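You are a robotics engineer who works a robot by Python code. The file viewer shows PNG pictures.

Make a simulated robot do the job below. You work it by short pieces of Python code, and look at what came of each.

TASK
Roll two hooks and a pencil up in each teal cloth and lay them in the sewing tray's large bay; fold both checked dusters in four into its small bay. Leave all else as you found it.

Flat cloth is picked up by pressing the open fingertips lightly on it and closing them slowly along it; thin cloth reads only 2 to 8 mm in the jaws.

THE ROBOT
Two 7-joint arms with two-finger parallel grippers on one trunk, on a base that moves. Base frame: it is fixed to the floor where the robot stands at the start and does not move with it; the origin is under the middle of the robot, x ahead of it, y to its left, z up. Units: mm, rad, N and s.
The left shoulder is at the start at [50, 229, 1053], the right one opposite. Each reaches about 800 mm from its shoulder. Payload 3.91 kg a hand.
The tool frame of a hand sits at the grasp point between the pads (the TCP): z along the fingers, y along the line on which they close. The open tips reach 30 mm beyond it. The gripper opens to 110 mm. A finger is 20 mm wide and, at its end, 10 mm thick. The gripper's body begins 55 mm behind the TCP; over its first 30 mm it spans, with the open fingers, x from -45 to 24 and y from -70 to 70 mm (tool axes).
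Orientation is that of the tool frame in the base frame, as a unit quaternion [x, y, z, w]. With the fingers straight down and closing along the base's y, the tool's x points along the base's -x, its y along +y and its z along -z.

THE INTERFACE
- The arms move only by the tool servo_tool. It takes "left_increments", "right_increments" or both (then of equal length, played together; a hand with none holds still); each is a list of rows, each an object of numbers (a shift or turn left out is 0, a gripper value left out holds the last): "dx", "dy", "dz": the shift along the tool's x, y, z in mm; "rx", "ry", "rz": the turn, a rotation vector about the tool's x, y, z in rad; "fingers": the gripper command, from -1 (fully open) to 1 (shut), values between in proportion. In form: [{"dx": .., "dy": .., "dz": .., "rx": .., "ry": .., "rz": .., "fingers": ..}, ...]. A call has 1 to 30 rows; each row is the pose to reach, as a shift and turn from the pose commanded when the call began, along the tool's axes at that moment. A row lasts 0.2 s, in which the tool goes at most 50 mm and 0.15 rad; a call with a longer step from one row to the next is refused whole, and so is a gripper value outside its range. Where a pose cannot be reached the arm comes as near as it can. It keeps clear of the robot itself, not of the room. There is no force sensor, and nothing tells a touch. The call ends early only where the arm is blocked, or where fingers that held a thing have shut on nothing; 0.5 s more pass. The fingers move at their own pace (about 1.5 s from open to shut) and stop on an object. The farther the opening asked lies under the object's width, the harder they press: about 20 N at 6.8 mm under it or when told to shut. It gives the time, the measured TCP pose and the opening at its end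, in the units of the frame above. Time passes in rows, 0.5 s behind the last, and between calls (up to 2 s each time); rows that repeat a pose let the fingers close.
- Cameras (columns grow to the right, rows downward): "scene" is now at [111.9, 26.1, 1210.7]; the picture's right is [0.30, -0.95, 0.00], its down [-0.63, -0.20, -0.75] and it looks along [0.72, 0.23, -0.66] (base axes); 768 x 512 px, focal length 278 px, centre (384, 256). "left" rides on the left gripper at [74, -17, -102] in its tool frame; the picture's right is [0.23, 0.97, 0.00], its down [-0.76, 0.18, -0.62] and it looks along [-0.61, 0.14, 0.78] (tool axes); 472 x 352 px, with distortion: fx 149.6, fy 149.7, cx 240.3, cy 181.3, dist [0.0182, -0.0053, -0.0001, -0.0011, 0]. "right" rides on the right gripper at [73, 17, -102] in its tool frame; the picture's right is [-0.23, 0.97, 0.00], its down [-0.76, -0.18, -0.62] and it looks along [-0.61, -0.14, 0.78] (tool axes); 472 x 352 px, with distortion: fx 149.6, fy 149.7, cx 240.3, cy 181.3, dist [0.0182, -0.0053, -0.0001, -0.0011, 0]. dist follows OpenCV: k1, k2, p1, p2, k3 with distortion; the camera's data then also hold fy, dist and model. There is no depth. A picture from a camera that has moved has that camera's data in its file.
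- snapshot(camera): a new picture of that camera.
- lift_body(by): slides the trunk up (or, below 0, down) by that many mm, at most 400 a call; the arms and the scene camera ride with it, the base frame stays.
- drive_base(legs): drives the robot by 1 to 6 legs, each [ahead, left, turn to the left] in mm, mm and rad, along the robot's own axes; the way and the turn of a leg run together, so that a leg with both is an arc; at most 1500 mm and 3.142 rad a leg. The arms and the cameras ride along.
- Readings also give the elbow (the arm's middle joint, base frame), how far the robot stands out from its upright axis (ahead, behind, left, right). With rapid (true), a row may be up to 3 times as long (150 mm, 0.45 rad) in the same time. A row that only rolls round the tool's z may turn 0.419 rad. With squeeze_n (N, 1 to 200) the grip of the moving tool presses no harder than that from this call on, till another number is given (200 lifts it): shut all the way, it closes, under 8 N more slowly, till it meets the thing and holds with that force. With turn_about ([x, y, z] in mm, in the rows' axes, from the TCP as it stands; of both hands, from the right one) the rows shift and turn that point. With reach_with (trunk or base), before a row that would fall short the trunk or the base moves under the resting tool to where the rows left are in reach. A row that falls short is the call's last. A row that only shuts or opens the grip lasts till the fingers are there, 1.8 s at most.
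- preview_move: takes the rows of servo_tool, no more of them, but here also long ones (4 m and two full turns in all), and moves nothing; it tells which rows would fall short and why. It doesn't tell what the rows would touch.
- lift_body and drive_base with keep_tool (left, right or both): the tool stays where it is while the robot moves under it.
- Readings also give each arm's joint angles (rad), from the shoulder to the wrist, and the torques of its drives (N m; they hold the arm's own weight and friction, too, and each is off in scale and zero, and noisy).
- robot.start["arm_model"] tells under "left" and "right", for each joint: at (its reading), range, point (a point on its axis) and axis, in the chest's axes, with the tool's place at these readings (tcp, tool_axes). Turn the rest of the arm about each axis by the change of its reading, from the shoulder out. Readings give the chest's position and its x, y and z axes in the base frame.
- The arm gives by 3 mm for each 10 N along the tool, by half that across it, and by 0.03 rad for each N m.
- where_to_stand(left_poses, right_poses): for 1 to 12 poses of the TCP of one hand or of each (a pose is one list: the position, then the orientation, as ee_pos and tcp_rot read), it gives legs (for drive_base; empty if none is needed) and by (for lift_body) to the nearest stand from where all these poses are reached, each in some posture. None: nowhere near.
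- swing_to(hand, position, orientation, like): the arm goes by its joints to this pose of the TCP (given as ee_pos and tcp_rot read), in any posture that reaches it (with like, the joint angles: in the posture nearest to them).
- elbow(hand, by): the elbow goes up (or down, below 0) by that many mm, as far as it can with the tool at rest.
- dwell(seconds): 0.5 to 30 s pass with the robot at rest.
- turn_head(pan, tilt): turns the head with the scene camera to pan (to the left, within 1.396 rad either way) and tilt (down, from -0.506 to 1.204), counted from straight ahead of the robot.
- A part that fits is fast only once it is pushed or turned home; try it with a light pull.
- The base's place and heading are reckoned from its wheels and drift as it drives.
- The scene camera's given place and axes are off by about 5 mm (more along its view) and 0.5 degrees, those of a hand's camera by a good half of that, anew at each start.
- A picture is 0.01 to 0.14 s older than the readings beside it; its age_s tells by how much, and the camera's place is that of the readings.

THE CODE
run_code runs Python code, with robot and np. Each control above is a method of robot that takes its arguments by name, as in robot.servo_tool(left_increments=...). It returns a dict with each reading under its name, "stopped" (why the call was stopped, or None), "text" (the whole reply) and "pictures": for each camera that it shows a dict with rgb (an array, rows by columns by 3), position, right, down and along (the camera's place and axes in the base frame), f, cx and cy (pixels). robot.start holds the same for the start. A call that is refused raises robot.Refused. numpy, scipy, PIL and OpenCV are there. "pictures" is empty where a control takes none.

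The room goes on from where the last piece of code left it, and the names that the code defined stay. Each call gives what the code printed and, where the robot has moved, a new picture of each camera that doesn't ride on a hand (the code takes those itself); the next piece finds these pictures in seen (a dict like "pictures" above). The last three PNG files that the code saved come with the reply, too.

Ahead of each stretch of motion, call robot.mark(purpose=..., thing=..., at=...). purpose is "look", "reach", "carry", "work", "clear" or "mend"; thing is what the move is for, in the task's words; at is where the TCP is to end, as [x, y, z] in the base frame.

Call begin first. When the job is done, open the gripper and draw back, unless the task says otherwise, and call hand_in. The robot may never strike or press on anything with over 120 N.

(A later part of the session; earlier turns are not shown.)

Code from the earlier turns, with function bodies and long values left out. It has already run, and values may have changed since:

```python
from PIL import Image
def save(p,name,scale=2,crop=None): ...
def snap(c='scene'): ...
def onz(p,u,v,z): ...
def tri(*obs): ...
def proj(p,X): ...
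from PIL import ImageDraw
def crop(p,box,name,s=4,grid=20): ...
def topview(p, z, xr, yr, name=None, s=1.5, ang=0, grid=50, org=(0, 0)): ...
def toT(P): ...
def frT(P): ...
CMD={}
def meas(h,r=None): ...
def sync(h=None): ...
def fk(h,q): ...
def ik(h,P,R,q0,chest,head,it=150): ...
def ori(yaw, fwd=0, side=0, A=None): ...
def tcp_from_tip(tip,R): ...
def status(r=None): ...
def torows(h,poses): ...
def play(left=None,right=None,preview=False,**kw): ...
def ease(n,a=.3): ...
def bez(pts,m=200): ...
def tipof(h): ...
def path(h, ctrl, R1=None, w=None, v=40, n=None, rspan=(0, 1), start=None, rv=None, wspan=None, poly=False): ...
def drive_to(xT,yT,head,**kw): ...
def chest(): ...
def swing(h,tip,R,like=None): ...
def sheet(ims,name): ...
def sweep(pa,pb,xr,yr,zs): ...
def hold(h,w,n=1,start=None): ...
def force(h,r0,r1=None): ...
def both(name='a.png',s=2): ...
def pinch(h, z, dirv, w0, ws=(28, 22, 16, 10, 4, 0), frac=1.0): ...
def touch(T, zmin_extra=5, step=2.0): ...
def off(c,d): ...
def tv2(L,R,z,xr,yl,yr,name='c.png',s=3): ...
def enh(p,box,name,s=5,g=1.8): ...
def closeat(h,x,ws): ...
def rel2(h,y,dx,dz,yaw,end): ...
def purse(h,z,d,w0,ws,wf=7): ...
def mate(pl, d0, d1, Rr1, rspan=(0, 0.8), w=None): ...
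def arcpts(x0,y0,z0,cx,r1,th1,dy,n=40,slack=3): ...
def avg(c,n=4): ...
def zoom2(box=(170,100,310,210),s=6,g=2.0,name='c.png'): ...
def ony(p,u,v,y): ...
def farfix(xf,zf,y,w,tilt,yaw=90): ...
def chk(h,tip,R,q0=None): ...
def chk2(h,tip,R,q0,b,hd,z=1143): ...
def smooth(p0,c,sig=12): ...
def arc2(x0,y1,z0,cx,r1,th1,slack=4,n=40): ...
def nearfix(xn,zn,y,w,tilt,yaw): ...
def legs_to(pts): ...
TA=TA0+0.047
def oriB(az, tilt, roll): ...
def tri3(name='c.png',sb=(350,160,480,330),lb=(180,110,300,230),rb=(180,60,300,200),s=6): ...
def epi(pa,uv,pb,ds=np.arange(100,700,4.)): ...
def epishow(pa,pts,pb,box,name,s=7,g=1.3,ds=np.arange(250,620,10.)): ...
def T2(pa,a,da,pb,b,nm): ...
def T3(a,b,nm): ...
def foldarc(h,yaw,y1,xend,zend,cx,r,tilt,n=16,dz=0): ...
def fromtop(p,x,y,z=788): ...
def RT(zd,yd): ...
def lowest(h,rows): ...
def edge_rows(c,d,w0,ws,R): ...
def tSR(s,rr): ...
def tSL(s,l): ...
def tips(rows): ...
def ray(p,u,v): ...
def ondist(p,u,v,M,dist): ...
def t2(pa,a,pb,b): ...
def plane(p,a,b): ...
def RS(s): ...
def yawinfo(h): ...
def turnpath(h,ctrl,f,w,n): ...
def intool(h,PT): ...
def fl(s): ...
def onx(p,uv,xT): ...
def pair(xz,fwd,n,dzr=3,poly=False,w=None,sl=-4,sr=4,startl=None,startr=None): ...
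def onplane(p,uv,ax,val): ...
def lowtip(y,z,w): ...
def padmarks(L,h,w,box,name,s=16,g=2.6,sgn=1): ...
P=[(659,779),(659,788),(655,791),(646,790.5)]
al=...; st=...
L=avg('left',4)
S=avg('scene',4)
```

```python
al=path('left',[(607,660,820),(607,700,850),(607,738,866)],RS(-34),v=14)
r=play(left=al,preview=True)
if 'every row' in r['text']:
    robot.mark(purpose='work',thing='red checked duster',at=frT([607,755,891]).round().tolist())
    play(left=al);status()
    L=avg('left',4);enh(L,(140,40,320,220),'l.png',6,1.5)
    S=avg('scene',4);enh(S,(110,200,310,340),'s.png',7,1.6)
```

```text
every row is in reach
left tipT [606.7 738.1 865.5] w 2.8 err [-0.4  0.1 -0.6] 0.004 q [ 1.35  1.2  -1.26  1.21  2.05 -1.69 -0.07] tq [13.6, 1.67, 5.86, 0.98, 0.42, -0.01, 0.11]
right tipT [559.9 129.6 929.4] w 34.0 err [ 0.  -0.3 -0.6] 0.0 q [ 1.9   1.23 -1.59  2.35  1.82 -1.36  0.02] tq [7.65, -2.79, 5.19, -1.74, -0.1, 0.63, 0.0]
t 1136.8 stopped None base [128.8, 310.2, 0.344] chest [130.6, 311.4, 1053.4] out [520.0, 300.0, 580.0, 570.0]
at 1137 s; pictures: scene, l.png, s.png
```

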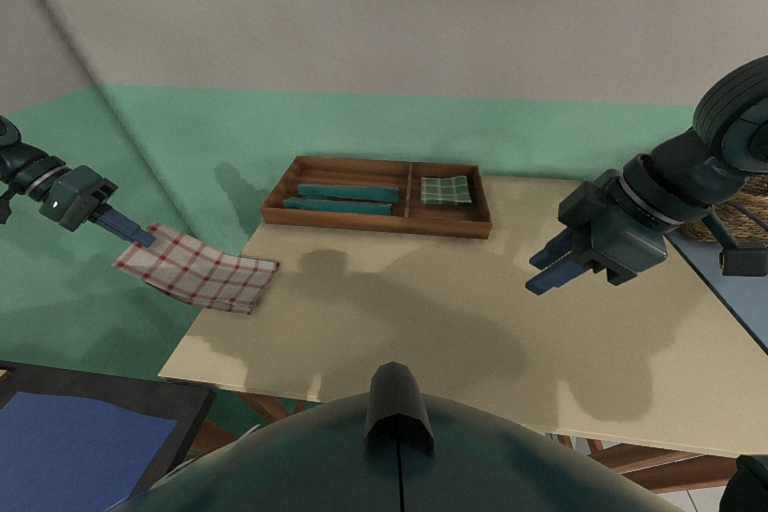

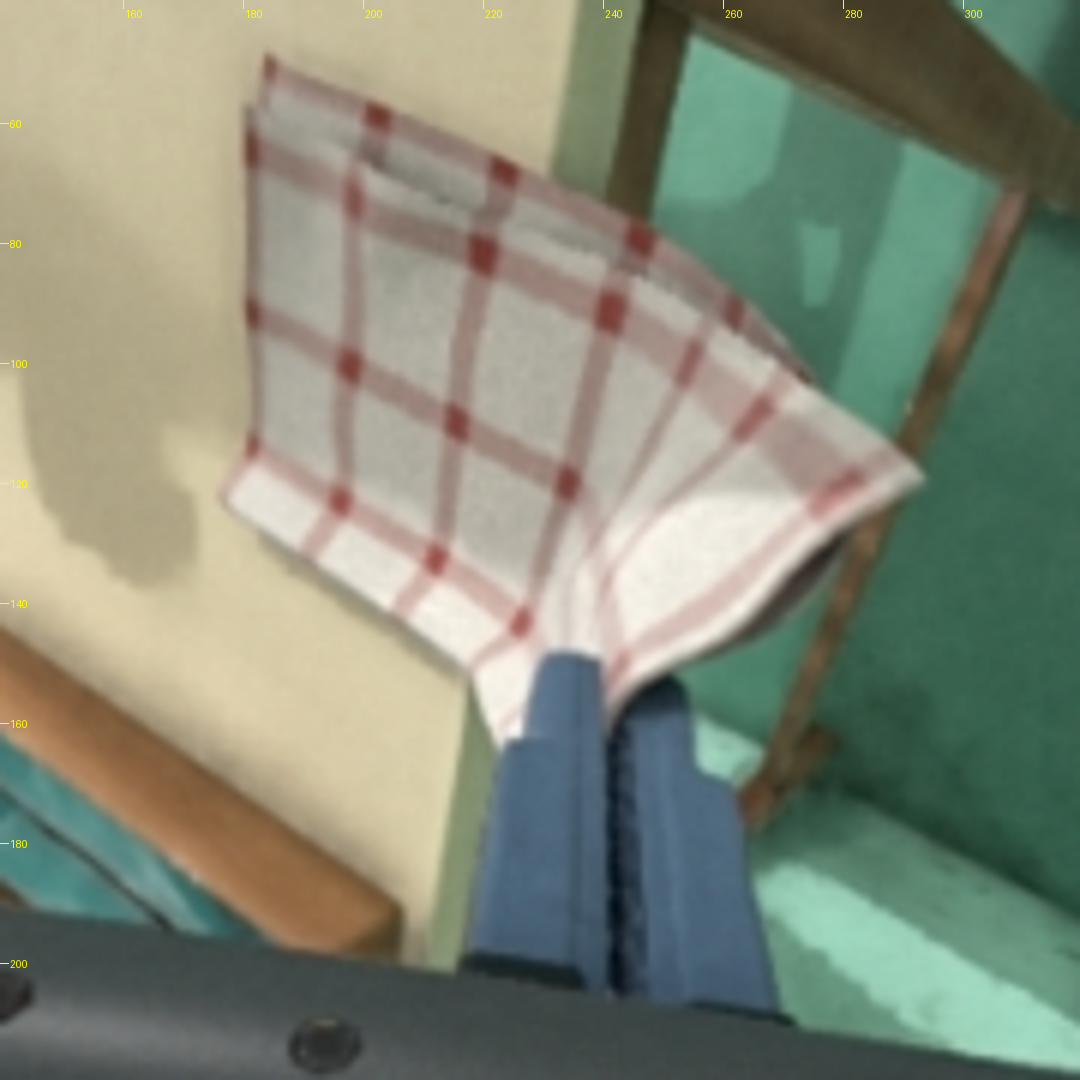

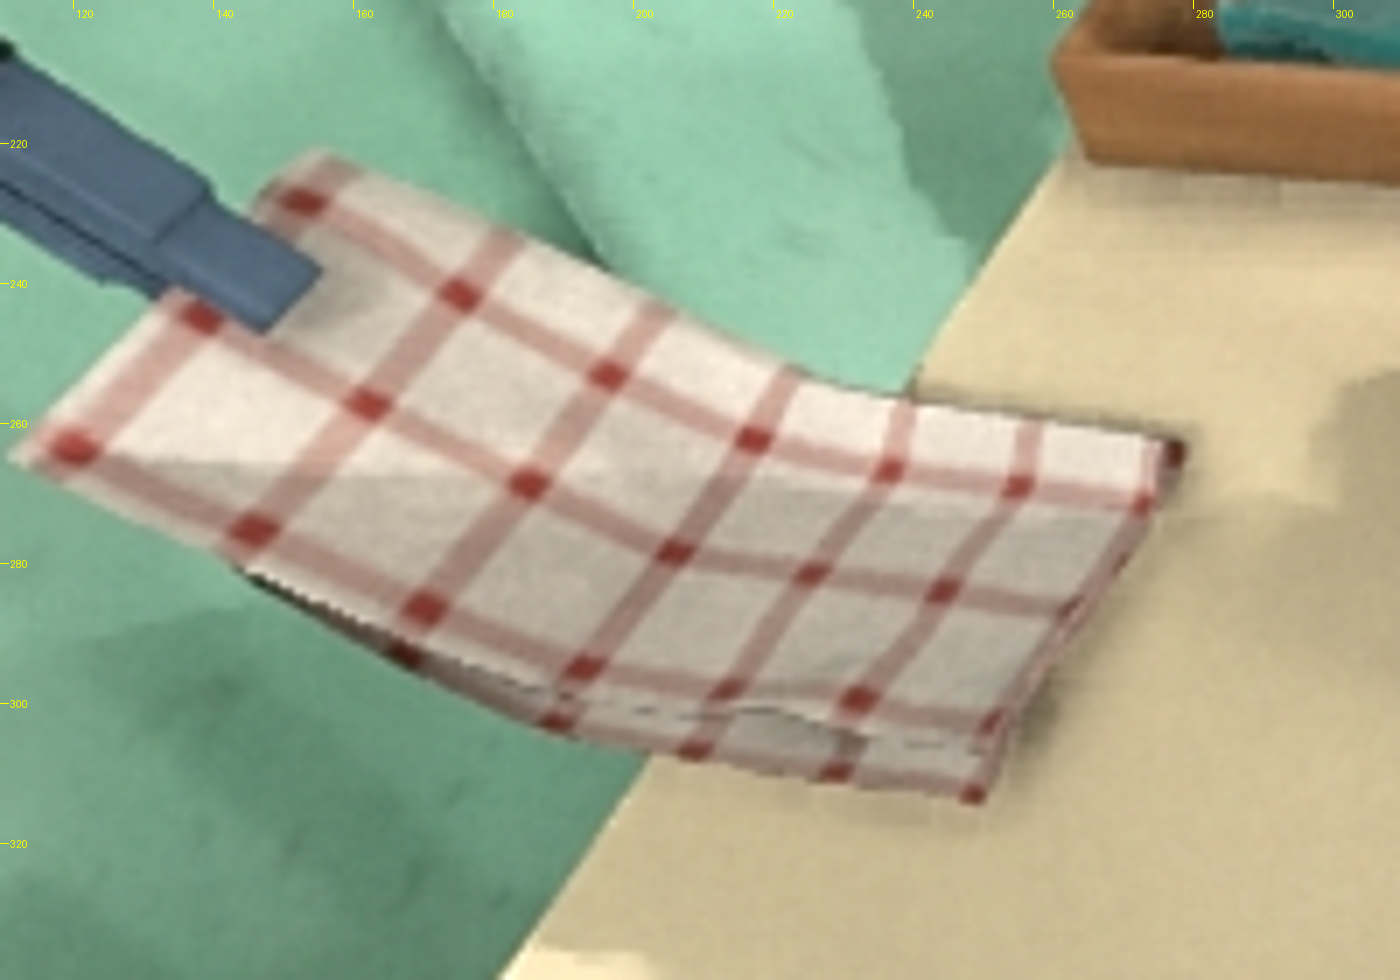

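```python
for a,b in (((248.5,313),(184.5,50)),((251,302.5),(181.5,65)),((262.5,286),(181.7,91.5)),((272.7,271.5),(181.5,114)),((244.2,284),(198,100.7)),((225.3,281.5),(215.7,110.3)),((206,278.5),(234,120)),((136.5+2,244.7),(242.5,151)),((111,265),(293.5,119))):
    P,e=tSL(a,b);print(P,e, intool('left',P) if P[1]>700 else '')
```

```text
[540.0, 559.0, 782.0] 0.2 
[558.0, 560.0, 789.0] 0.9 
[596.0, 557.0, 787.0] 0.1 
[634.0, 553.0, 785.0] 0.5 
[599.0, 594.0, 785.0] 0.8 
[600.0, 634.0, 785.0] 1.1 
[601.0, 672.0, 787.0] 1.1 
[592.0, 744.0, 877.0] 0.2 [ 15.   -1.2 -12.5]
[555.0, 772.0, 864.0] 1.2 [ 52.   29.3 -17.4]
at 1137 s; pictures: none, as the robot has not moved
```

```python
arc=[(728,880),(701,888),(671,884),(644,871),(619,849),(601,826),(591,810)]
al=path('left',[(607,y,z) for y,z in arc],RS(24),n=18,poly=True)
r=play(left=al,preview=True)
if 'every row' in r['text']:
    robot.mark(purpose='work',thing='red checked duster',at=frT([607,561,826]).round().tolist())
    play(left=al);status()
    L=avg('left',4);enh(L,(150,60,330,220),'l.png',7,1.5)
    S=avg('scene',4);enh(S,(150,210,330,340),'s.png',7,1.6)
```

```text
every row is in reach
left tipT [607.6 590.5 809.5] w 2.8 err [ 0.6 -0.5 -0.5] 0.004 q [ 1.51  0.78 -1.63  1.88  1.26 -1.83  0.96] tq [17.24, -0.46, 5.77, 0.3, -0.18, -0.51, 0.07]
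right tipT [559.9 129.7 929.2] w 34.0 err [-0.  -0.2 -0.8] 0.0 q [ 1.9   1.23 -1.59  2.36  1.82 -1.36  0.02] tq [8.44, -2.72, 5.33, -2.03, -0.02, 0.58, 0.04]
t 1140.9 stopped None base [128.8, 310.2, 0.344] chest [130.7, 311.6, 1054.3] out [490.0, 300.0, 500.0, 570.0]
at 1141 s; pictures: scene, l.png, s.png
```

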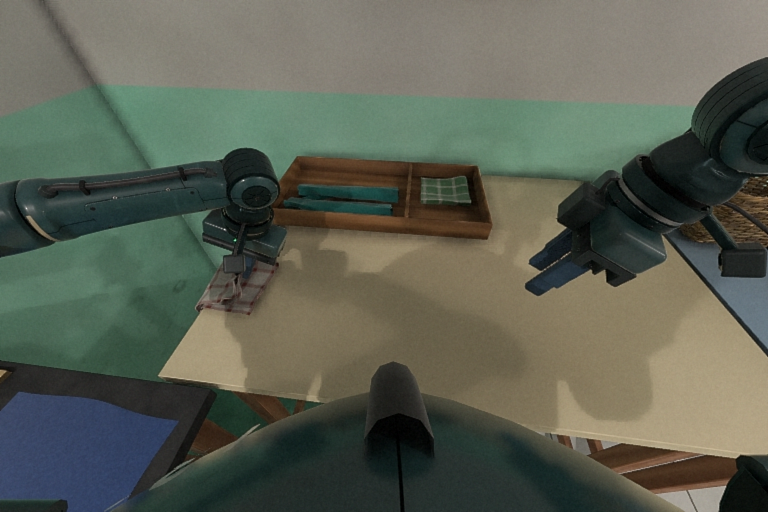

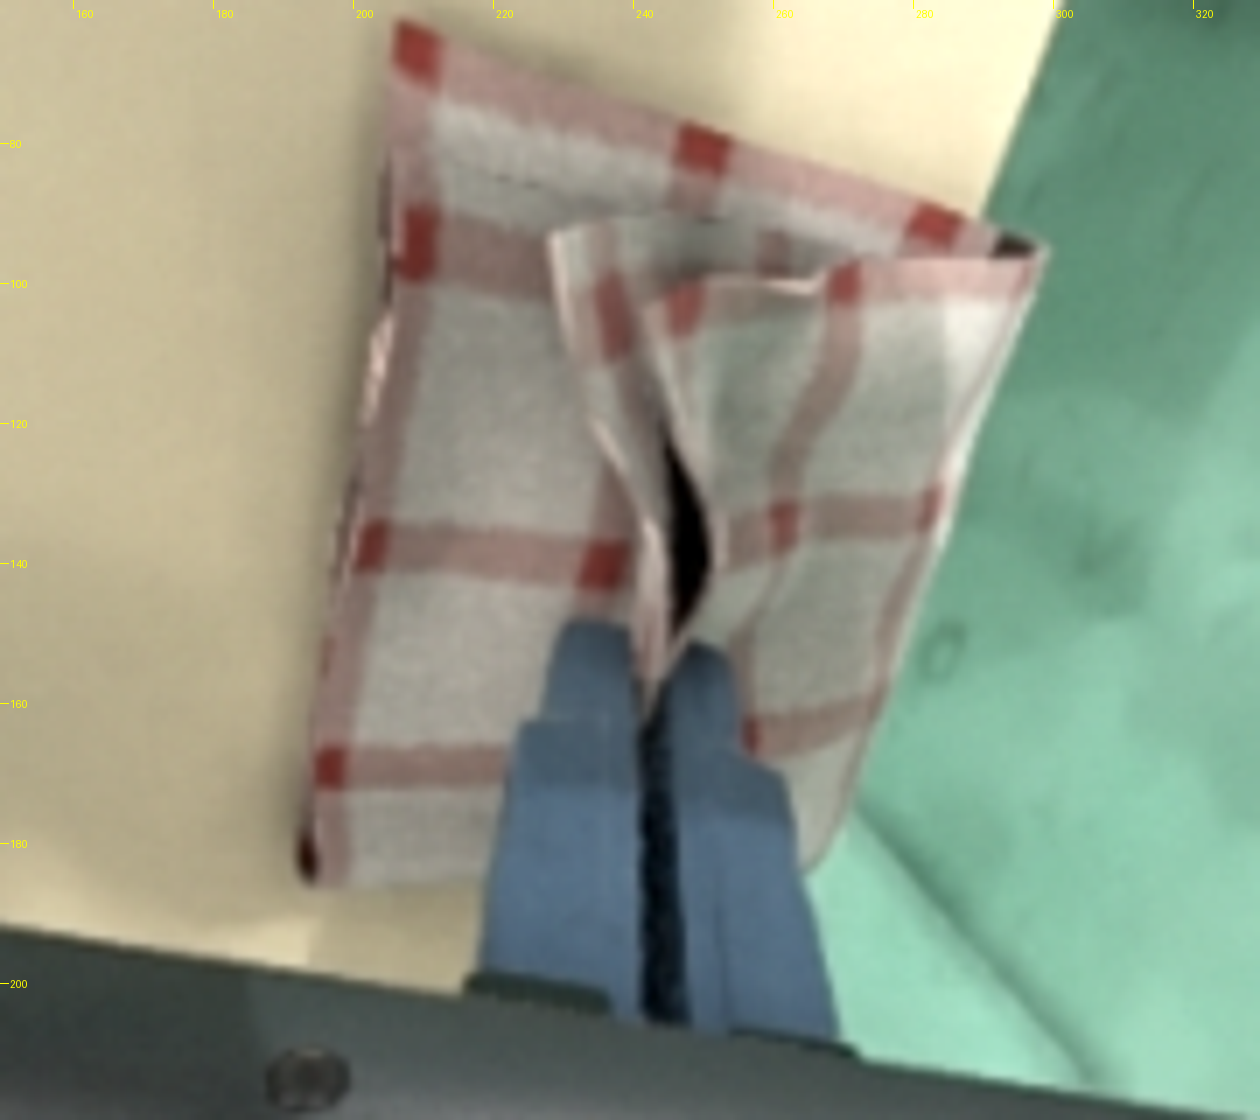

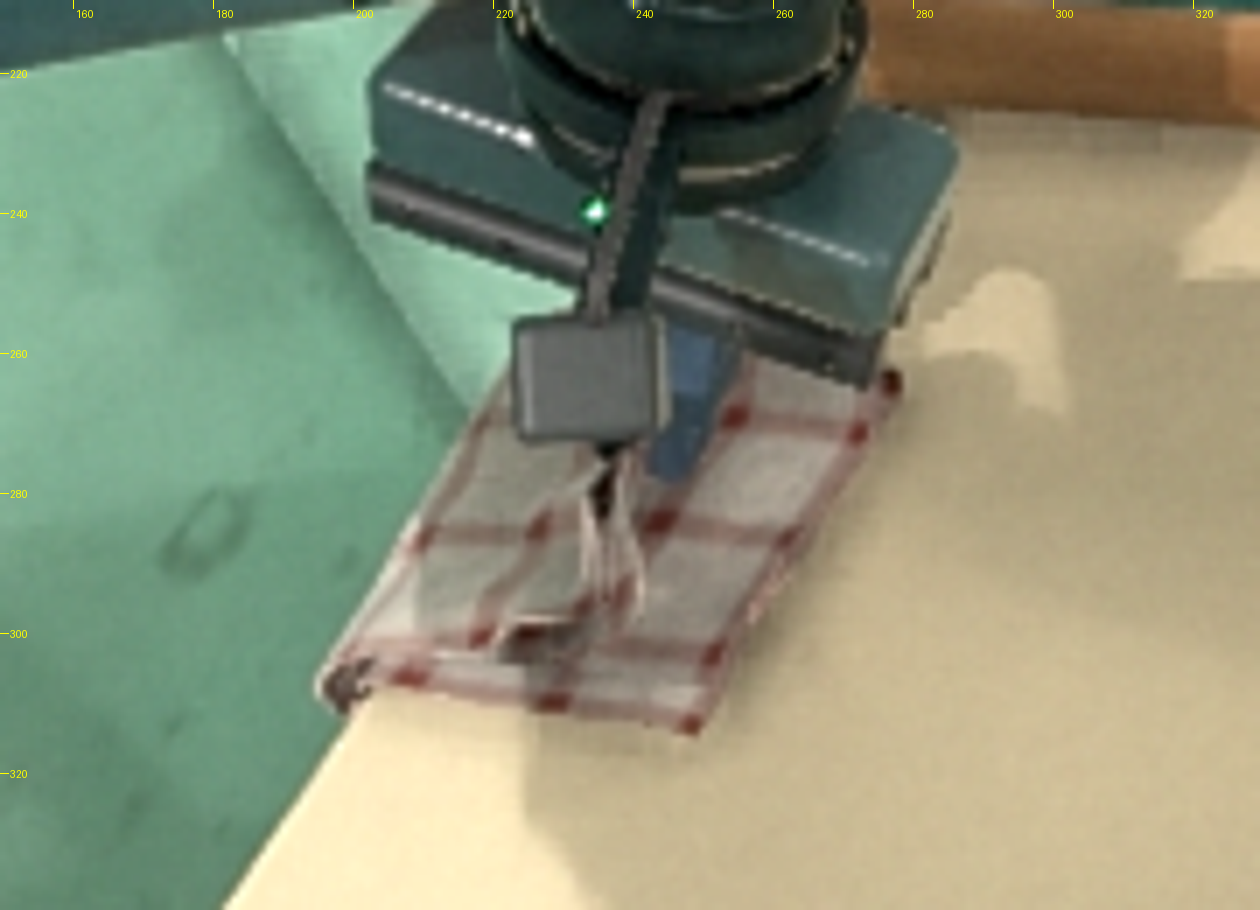

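```python
for n,a,b in (('outer2',(227,284.5),(261.5,134.5)),('outer3',(209.5,286.5),(282.5,132)),('outer2hem',(218.5,300.5),(270,100)),('outer1hem',(233,296.5),(247,103.5)),('inner1hem',(238.5,295),(237,104.5)),('base1',(262,286.5),(202.5,137.5)),('basehem',(248.3,313),(209,67.5)),('foldhem',(195.5,307),(298.5,95.5))):
    print(n,tSL(a,b))
```

```text
outer2 ([591.0, 623.0, 788.0], 0.5)
outer3 ([593.0, 668.0, 772.0], 0.5)
outer2hem ([556.0, 622.0, 786.0], 0.4)
outer1hem ([559.0, 590.0, 800.0], 0.6)
inner1hem ([560.0, 578.0, 806.0], 0.4)
base1 ([597.0, 558.0, 786.0], 1.0)
basehem ([543.0, 561.0, 779.0], 0.7)
foldhem ([549.0, 673.0, 767.0], 0.5)
at 1141 s; pictures: none, as the robot has not moved
```

```python
al=path('left',[(606,582,802),(605,571.5,799)],RS(27),n=4)
robot.mark(purpose='work',thing='red checked duster',at=frT([605,558,826]).round().tolist())
play(left=al)
al=hold('left',18,2)
al+=path('left',[(605,556,798),(605,536,799)],n=4,start=al[-1],poly=True)
al+=path('left',[(605,522,812),(605,545,860),(605,600,870)],RS(0),w=34,n=8,start=al[-1])
robot.mark(purpose='clear',thing='red checked duster',at=frT([605,600,900]).round().tolist())
play(left=al);status()
L=avg('left',4);enh(L,(160,50,320,210),'l.png',7,1.5)
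S=avg('scene',4);enh(S,(170,230,310,340),'s.png',9,1.6)
L2=dict(L);L2['rgb']=np.clip(L['rgb']*1.4,0,255).astype(np.uint8)
topview(L2,786,(520,700),(520,700),'tl.png',s=5,ang=TA,grid=20);
```

```text
left tipT [604.9 599.6 869.5] w 33.8 err [-0.3 -0.4 -0.5] 0.004 q [ 1.64  1.02 -1.55  1.86  1.63 -1.63  0.72] tq [15.36, -1.47, 6.22, -0.48, -0.05, -0.11, 0.16]
right tipT [559.9 129.6 929.4] w 34.0 err [ 0.  -0.3 -0.6] 0.0 q [ 1.9   1.23 -1.59  2.36  1.82 -1.35  0.02] tq [7.82, -3.35, 5.17, -1.68, -0.1, 0.64, 0.07]
t 1145.9 stopped None base [128.8, 310.2, 0.344] chest [130.5, 311.4, 1055.2] out [490.0, 300.0, 550.0, 570.0]
at 1146 s; pictures: scene, l.png, s.png, tl.png
```

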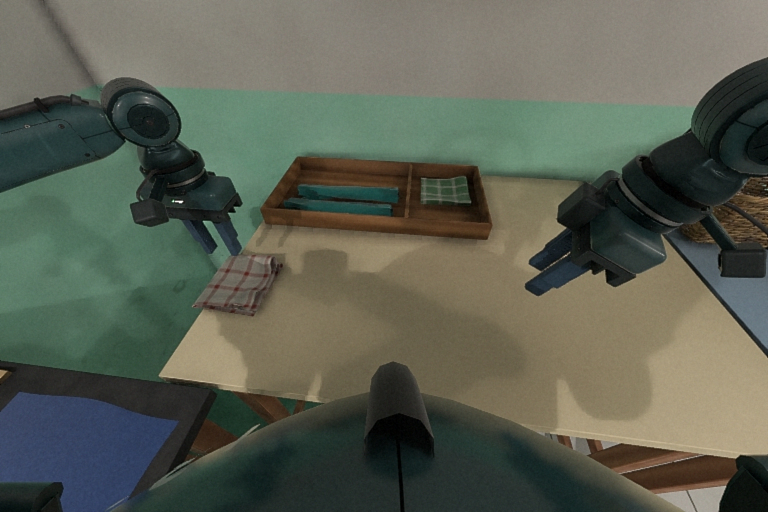

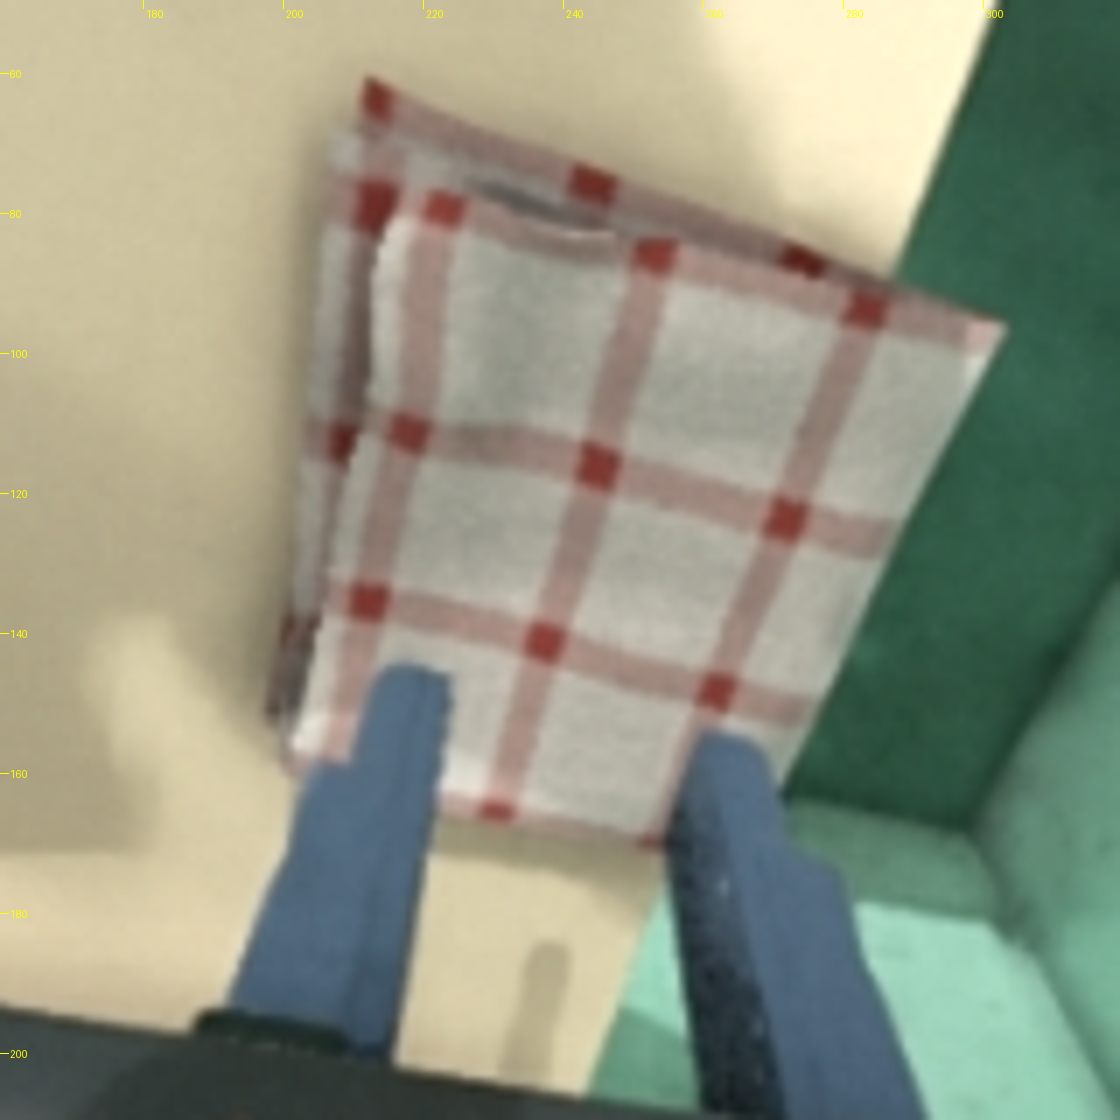

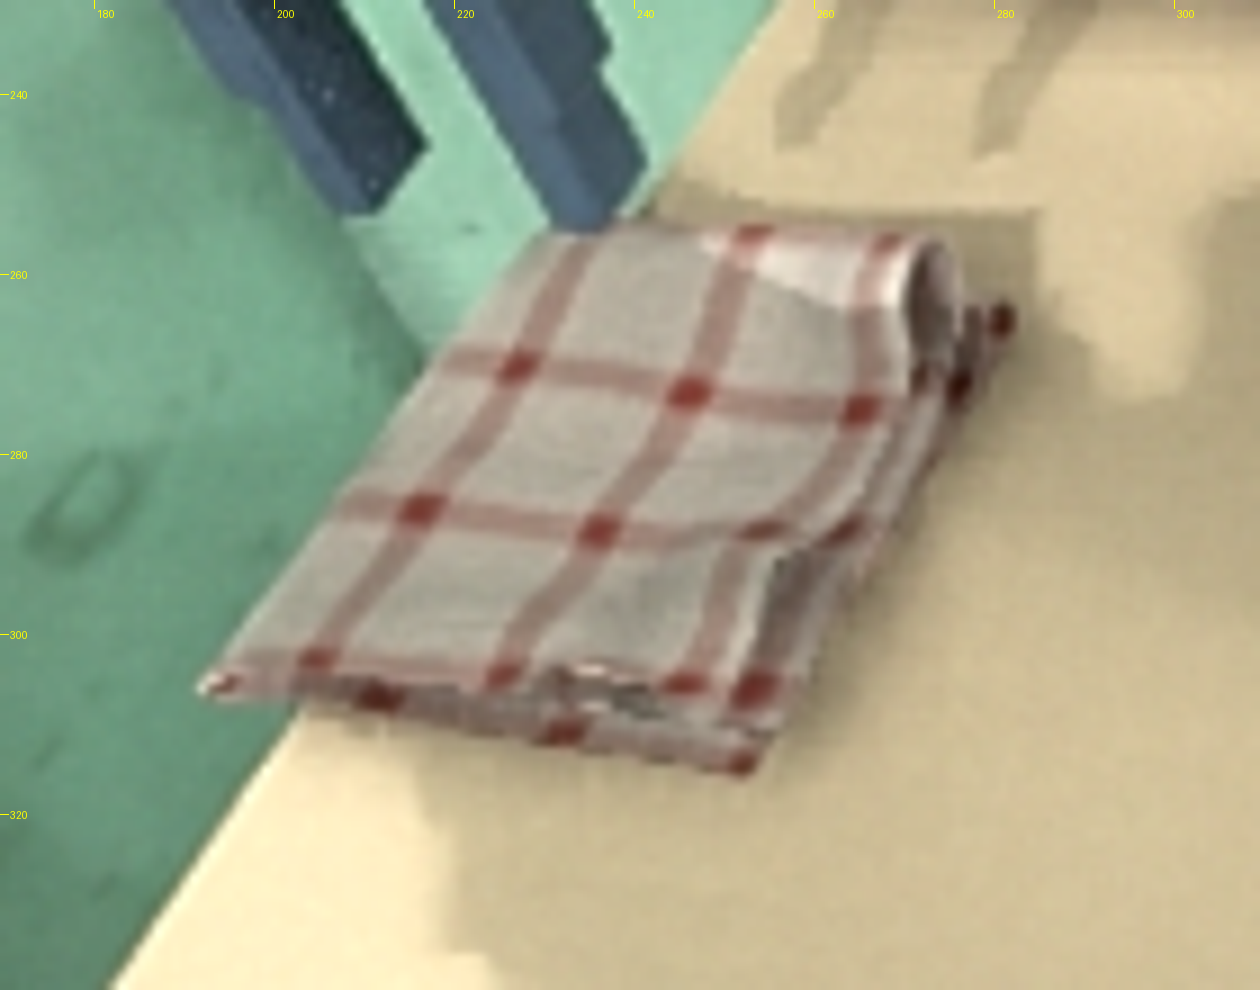

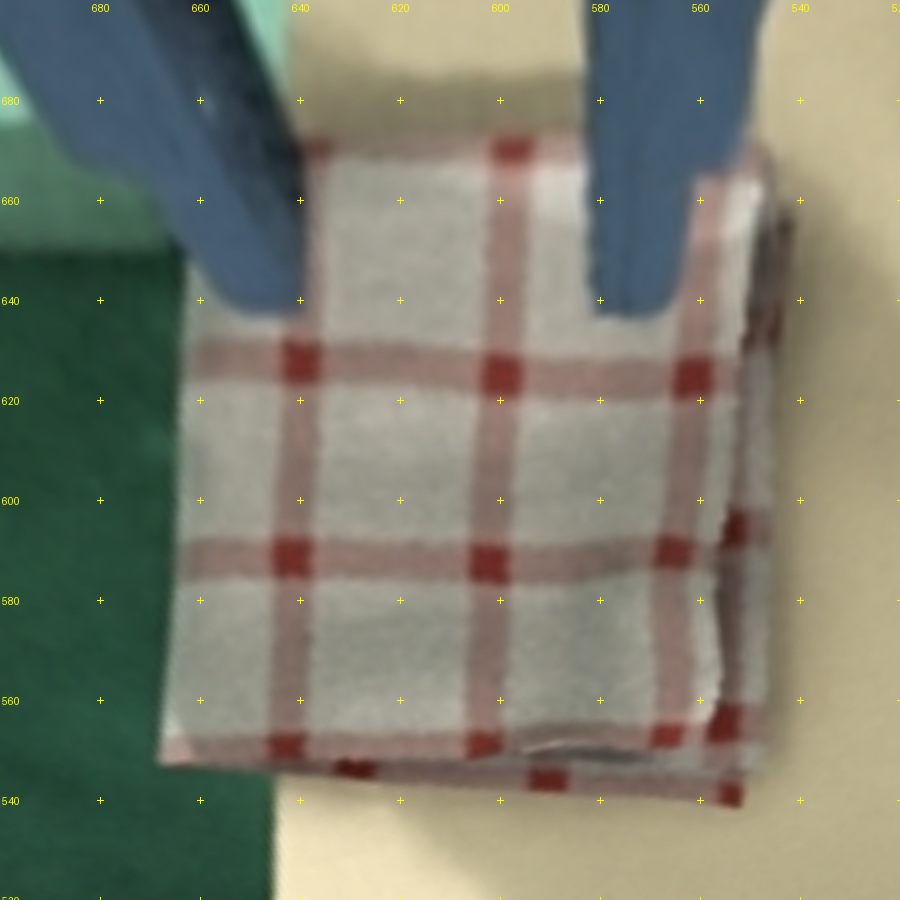

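```python
al=path('left',[(604,680,870),(604,715,830),(604,690,795)],RS(-70),w=52,v=24,rspan=(0,.9))
r=play(left=al,preview=True)
if 'every row' in r['text']:
    robot.mark(purpose='reach',thing='red checked duster',at=frT([604,676,794]).round().tolist())
    play(left=al);status()
    L=avg('left',4);enh(L,(180,70,320,220),'l.png',7,1.5)
    S=avg('scene',3)
```

```text
every row is in reach
left tipT [603.8 689.8 794.8] w 51.8 err [-0.2 -0.2 -0.2] 0.002 q [ 1.06  1.02 -1.34  0.81  2.64 -1.77 -0.44] tq [15.41, 6.35, 4.35, 1.07, 0.58, -0.35, 0.17]
right tipT [559.9 129.6 929.7] w 34.0 err [ 0.  -0.3 -0.3] 0.0 q [ 1.9   1.23 -1.59  2.35  1.82 -1.36  0.02] tq [6.87, -3.28, 4.65, -1.58, -0.22, 0.62, 0.04]
t 1148.8 stopped None base [128.8, 310.2, 0.344] chest [130.4, 311.6, 1053.5] out [530.0, 300.0, 620.0, 570.0]
at 1149 s; pictures: scene, l.png
```

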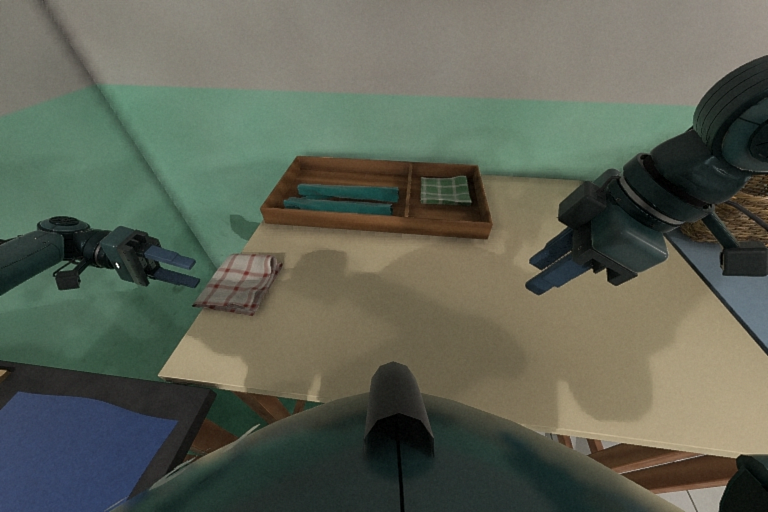

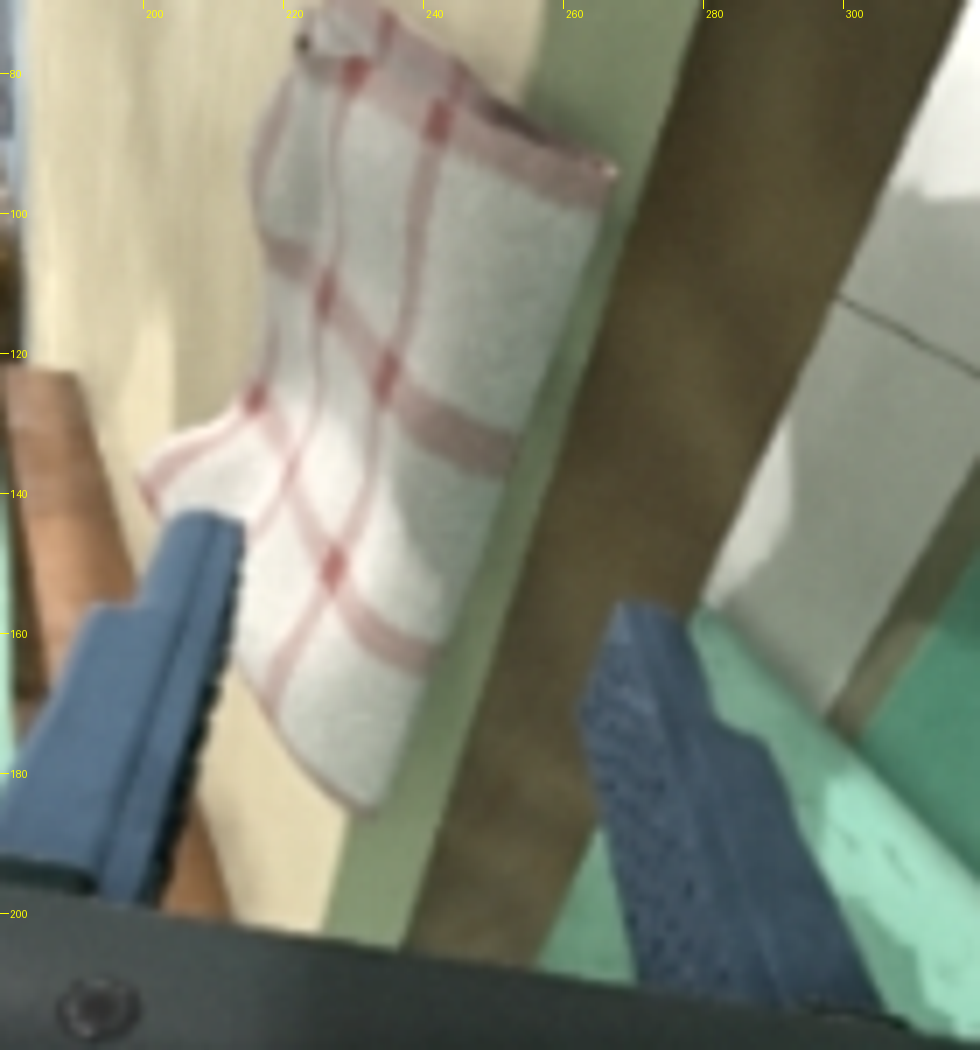

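```python
print(onplane(L,(253,135.5),0,588),onplane(L,(241.5,164),0,627),onplane(L,(234.5,123.5),0,588))
al=path('left',[(604,665,786),(604,647.5,783.5)],RS(-70),w=48,v=10)
al+=hold('left',24,1,start=al[-1])+hold('left',0,3,start=al[-1])
robot.mark(purpose='reach',thing='red checked duster',at=frT([604,676,794]).round().tolist())
play(left=al);status()
L=avg('left',4);enh(L,(180,70,320,220),'l.png',7,1.5)
S=avg('scene',4);enh(S,(150,230,310,340),'s.png',8,1.6)
```

```text
[588.  668.2 775.8] [627.  665.8 778.8] [588.  637.2 787.2]
left tipT [604.  647.2 783. ] w 11.5 err [-0.1 -0.3 -0.5] 0.004 q [ 0.96  1.05 -1.25  1.01  2.61 -1.62 -0.38] tq [14.55, 6.38, 5.35, 1.26, 0.68, -0.42, 0.05]
right tipT [559.9 129.6 929.4] w 34.0 err [ 0.  -0.3 -0.6] 0.0 q [ 1.9   1.23 -1.59  2.35  1.82 -1.36  0.02] tq [7.61, -2.8, 5.09, -1.77, -0.1, 0.65, 0.05]
t 1152.0 stopped None base [128.8, 310.2, 0.344] chest [130.5, 311.6, 1053.0] out [520.0, 300.0, 570.0, 570.0]
at 1152 s; pictures: scene, l.png, s.png
```

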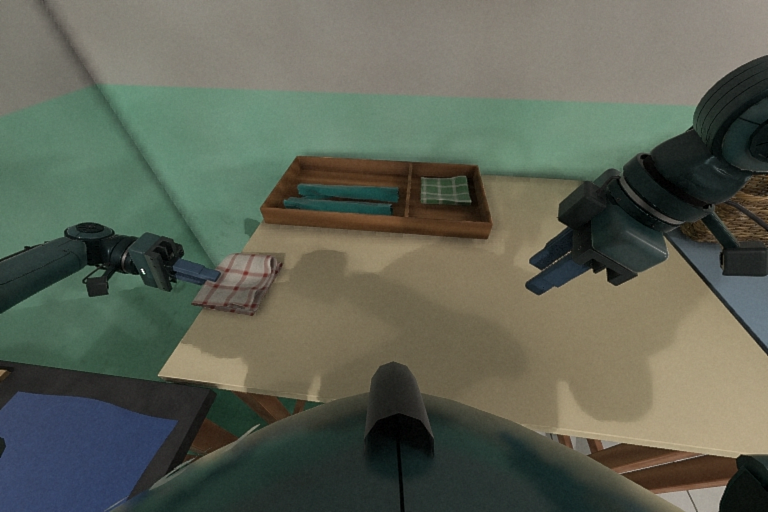

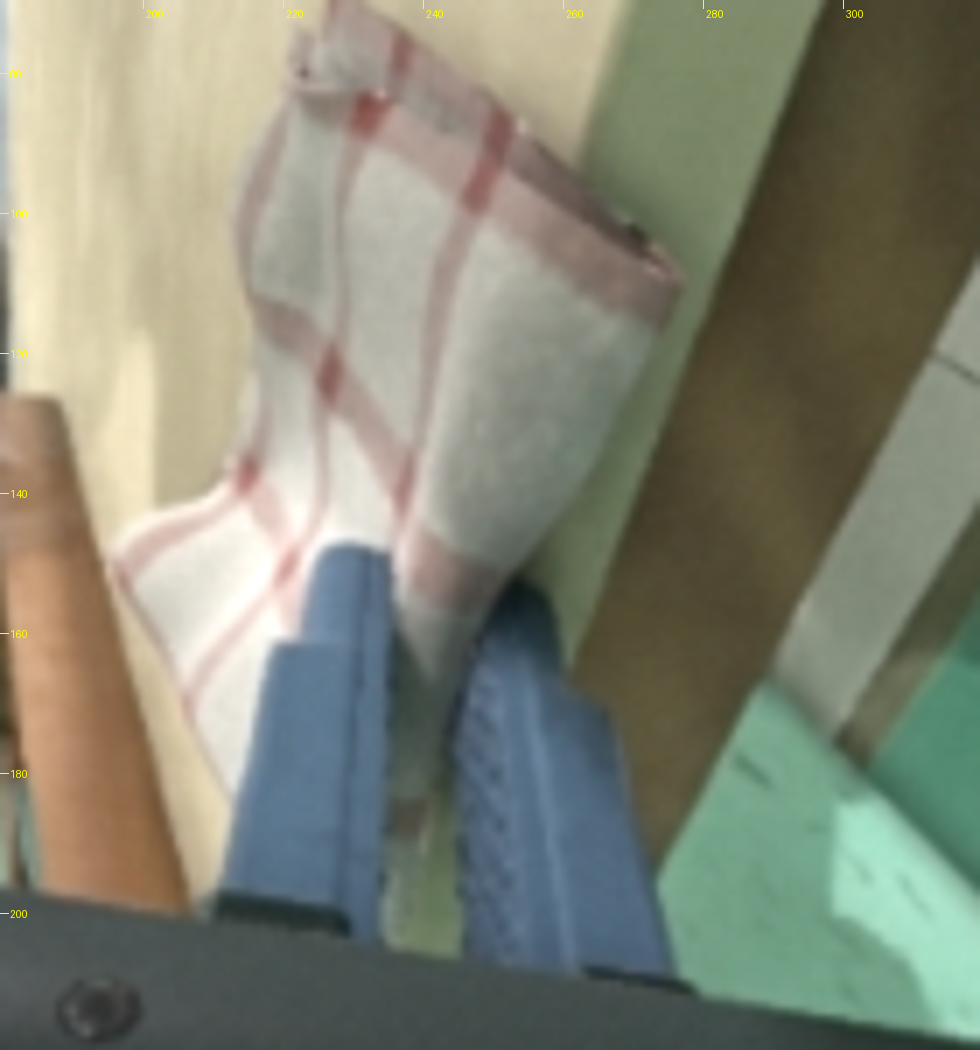

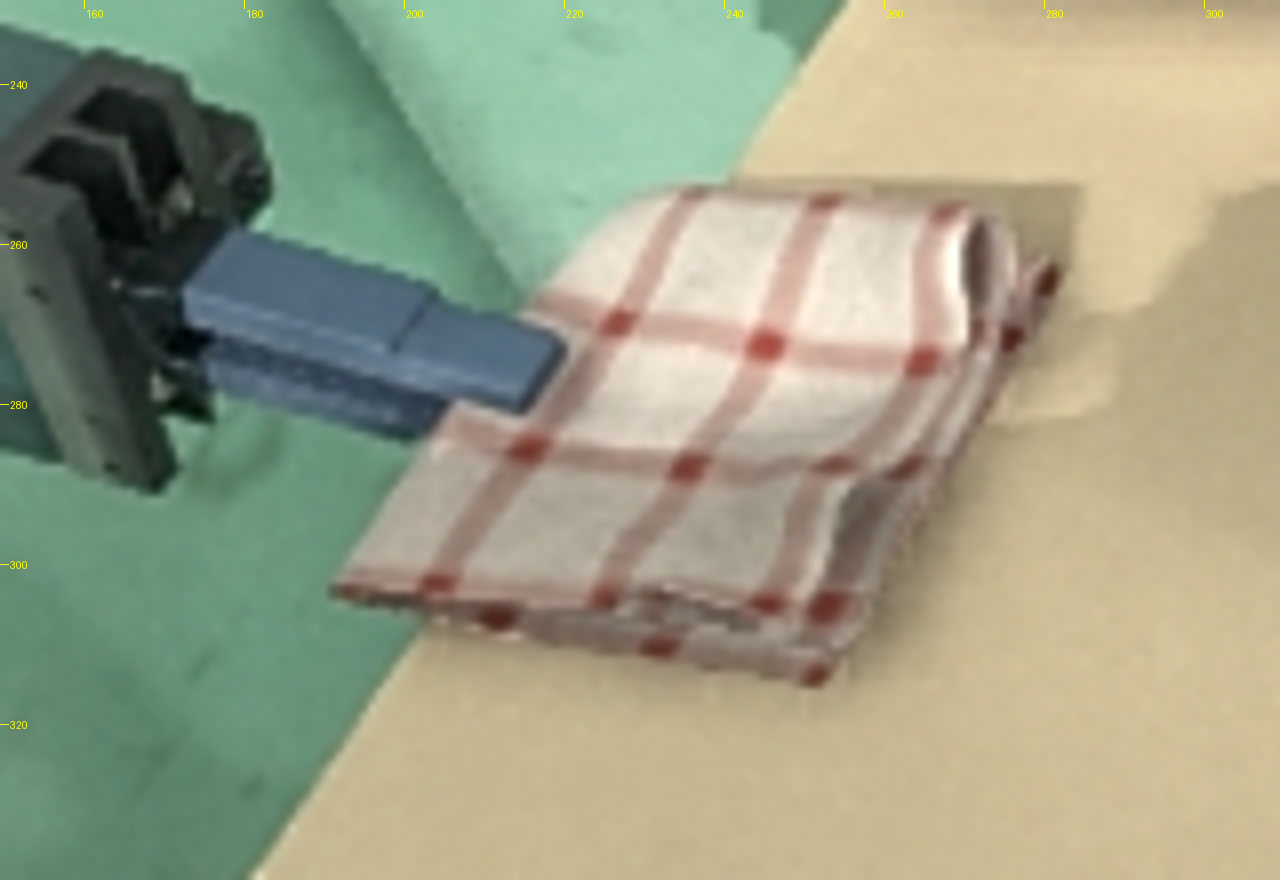

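```python
play(left=hold('left',0,2));status()
L=avg('left',2);enh(L,(180,70,320,220),'l.png',6,1.5)
```

```text
left tipT [604.  647.2 783. ] w 11.5 err [-0.1 -0.3 -0.5] 0.004 q [ 0.96  1.05 -1.25  1.01  2.61 -1.62 -0.38] tq [14.68, 6.3, 5.12, 1.44, 0.63, -0.39, 0.13]
right tipT [559.9 129.6 929.4] w 34.0 err [ 0.  -0.3 -0.6] 0.0 q [ 1.9   1.23 -1.59  2.35  1.82 -1.36  0.02] tq [7.59, -2.74, 5.12, -1.69, -0.06, 0.66, 0.08]
t 1152.5 stopped None base [128.8, 310.2, 0.344] chest [130.5, 311.6, 1053.0] out [520.0, 300.0, 570.0, 570.0]
at 1153 s; pictures: scene, l.png
```

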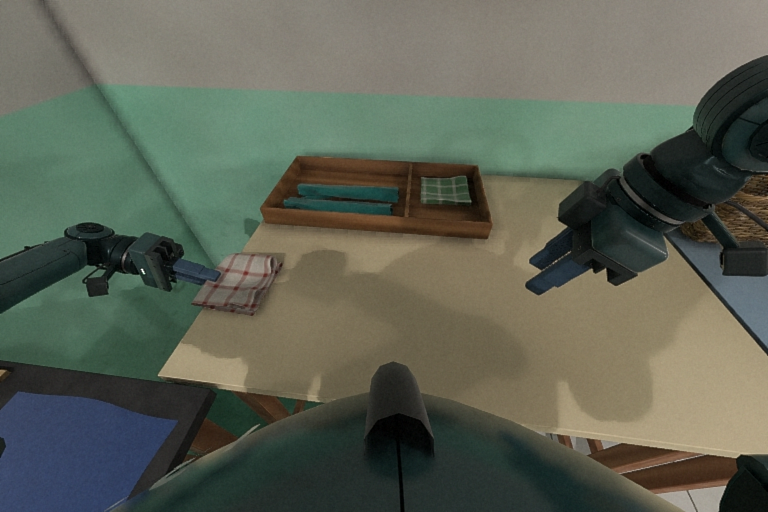

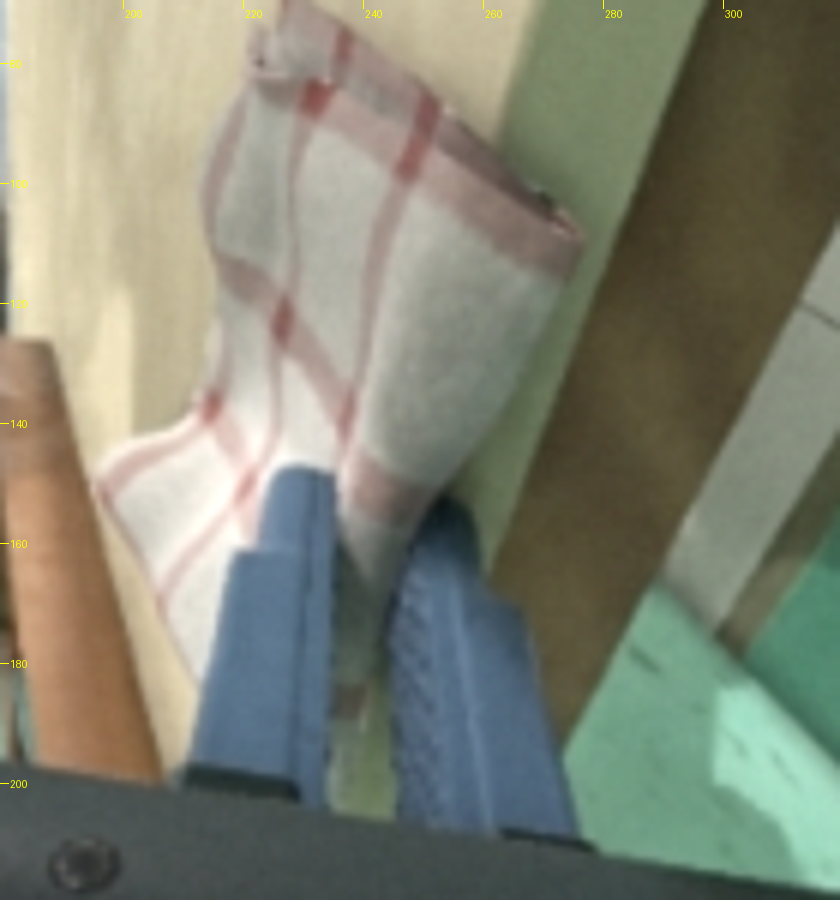

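```python
al=path('left',[(604,646,795),(604,641,812)],RS(-66),n=4)
robot.mark(purpose='carry',thing='red checked duster',at=frT([604,668,824]).round().tolist())
play(left=al);status()
L=avg('left',4);enh(L,(180,70,320,220),'l.png',7,1.5)
S=avg('scene',4);enh(S,(150,220,310,340),'s.png',8,1.6)
```

```text
left tipT [603.9 640.4 812.1] w 11.5 err [-0.2 -0.6  0.1] 0.004 q [ 1.01  1.12 -1.23  1.17  2.56 -1.55 -0.27] tq [14.7, 5.23, 5.39, 0.89, 0.74, -0.42, 0.11]
right tipT [559.8 129.6 929.4] w 34.0 err [-0.1 -0.3 -0.6] 0.0 q [ 1.9   1.23 -1.59  2.35  1.82 -1.36  0.02] tq [7.68, -2.5, 4.91, -2.13, -0.09, 0.64, -0.02]
t 1153.8 stopped None base [128.8, 310.2, 0.344] chest [130.5, 311.5, 1053.0] out [520.0, 300.0, 570.0, 570.0]
at 1154 s; pictures: scene, l.png, s.png
```

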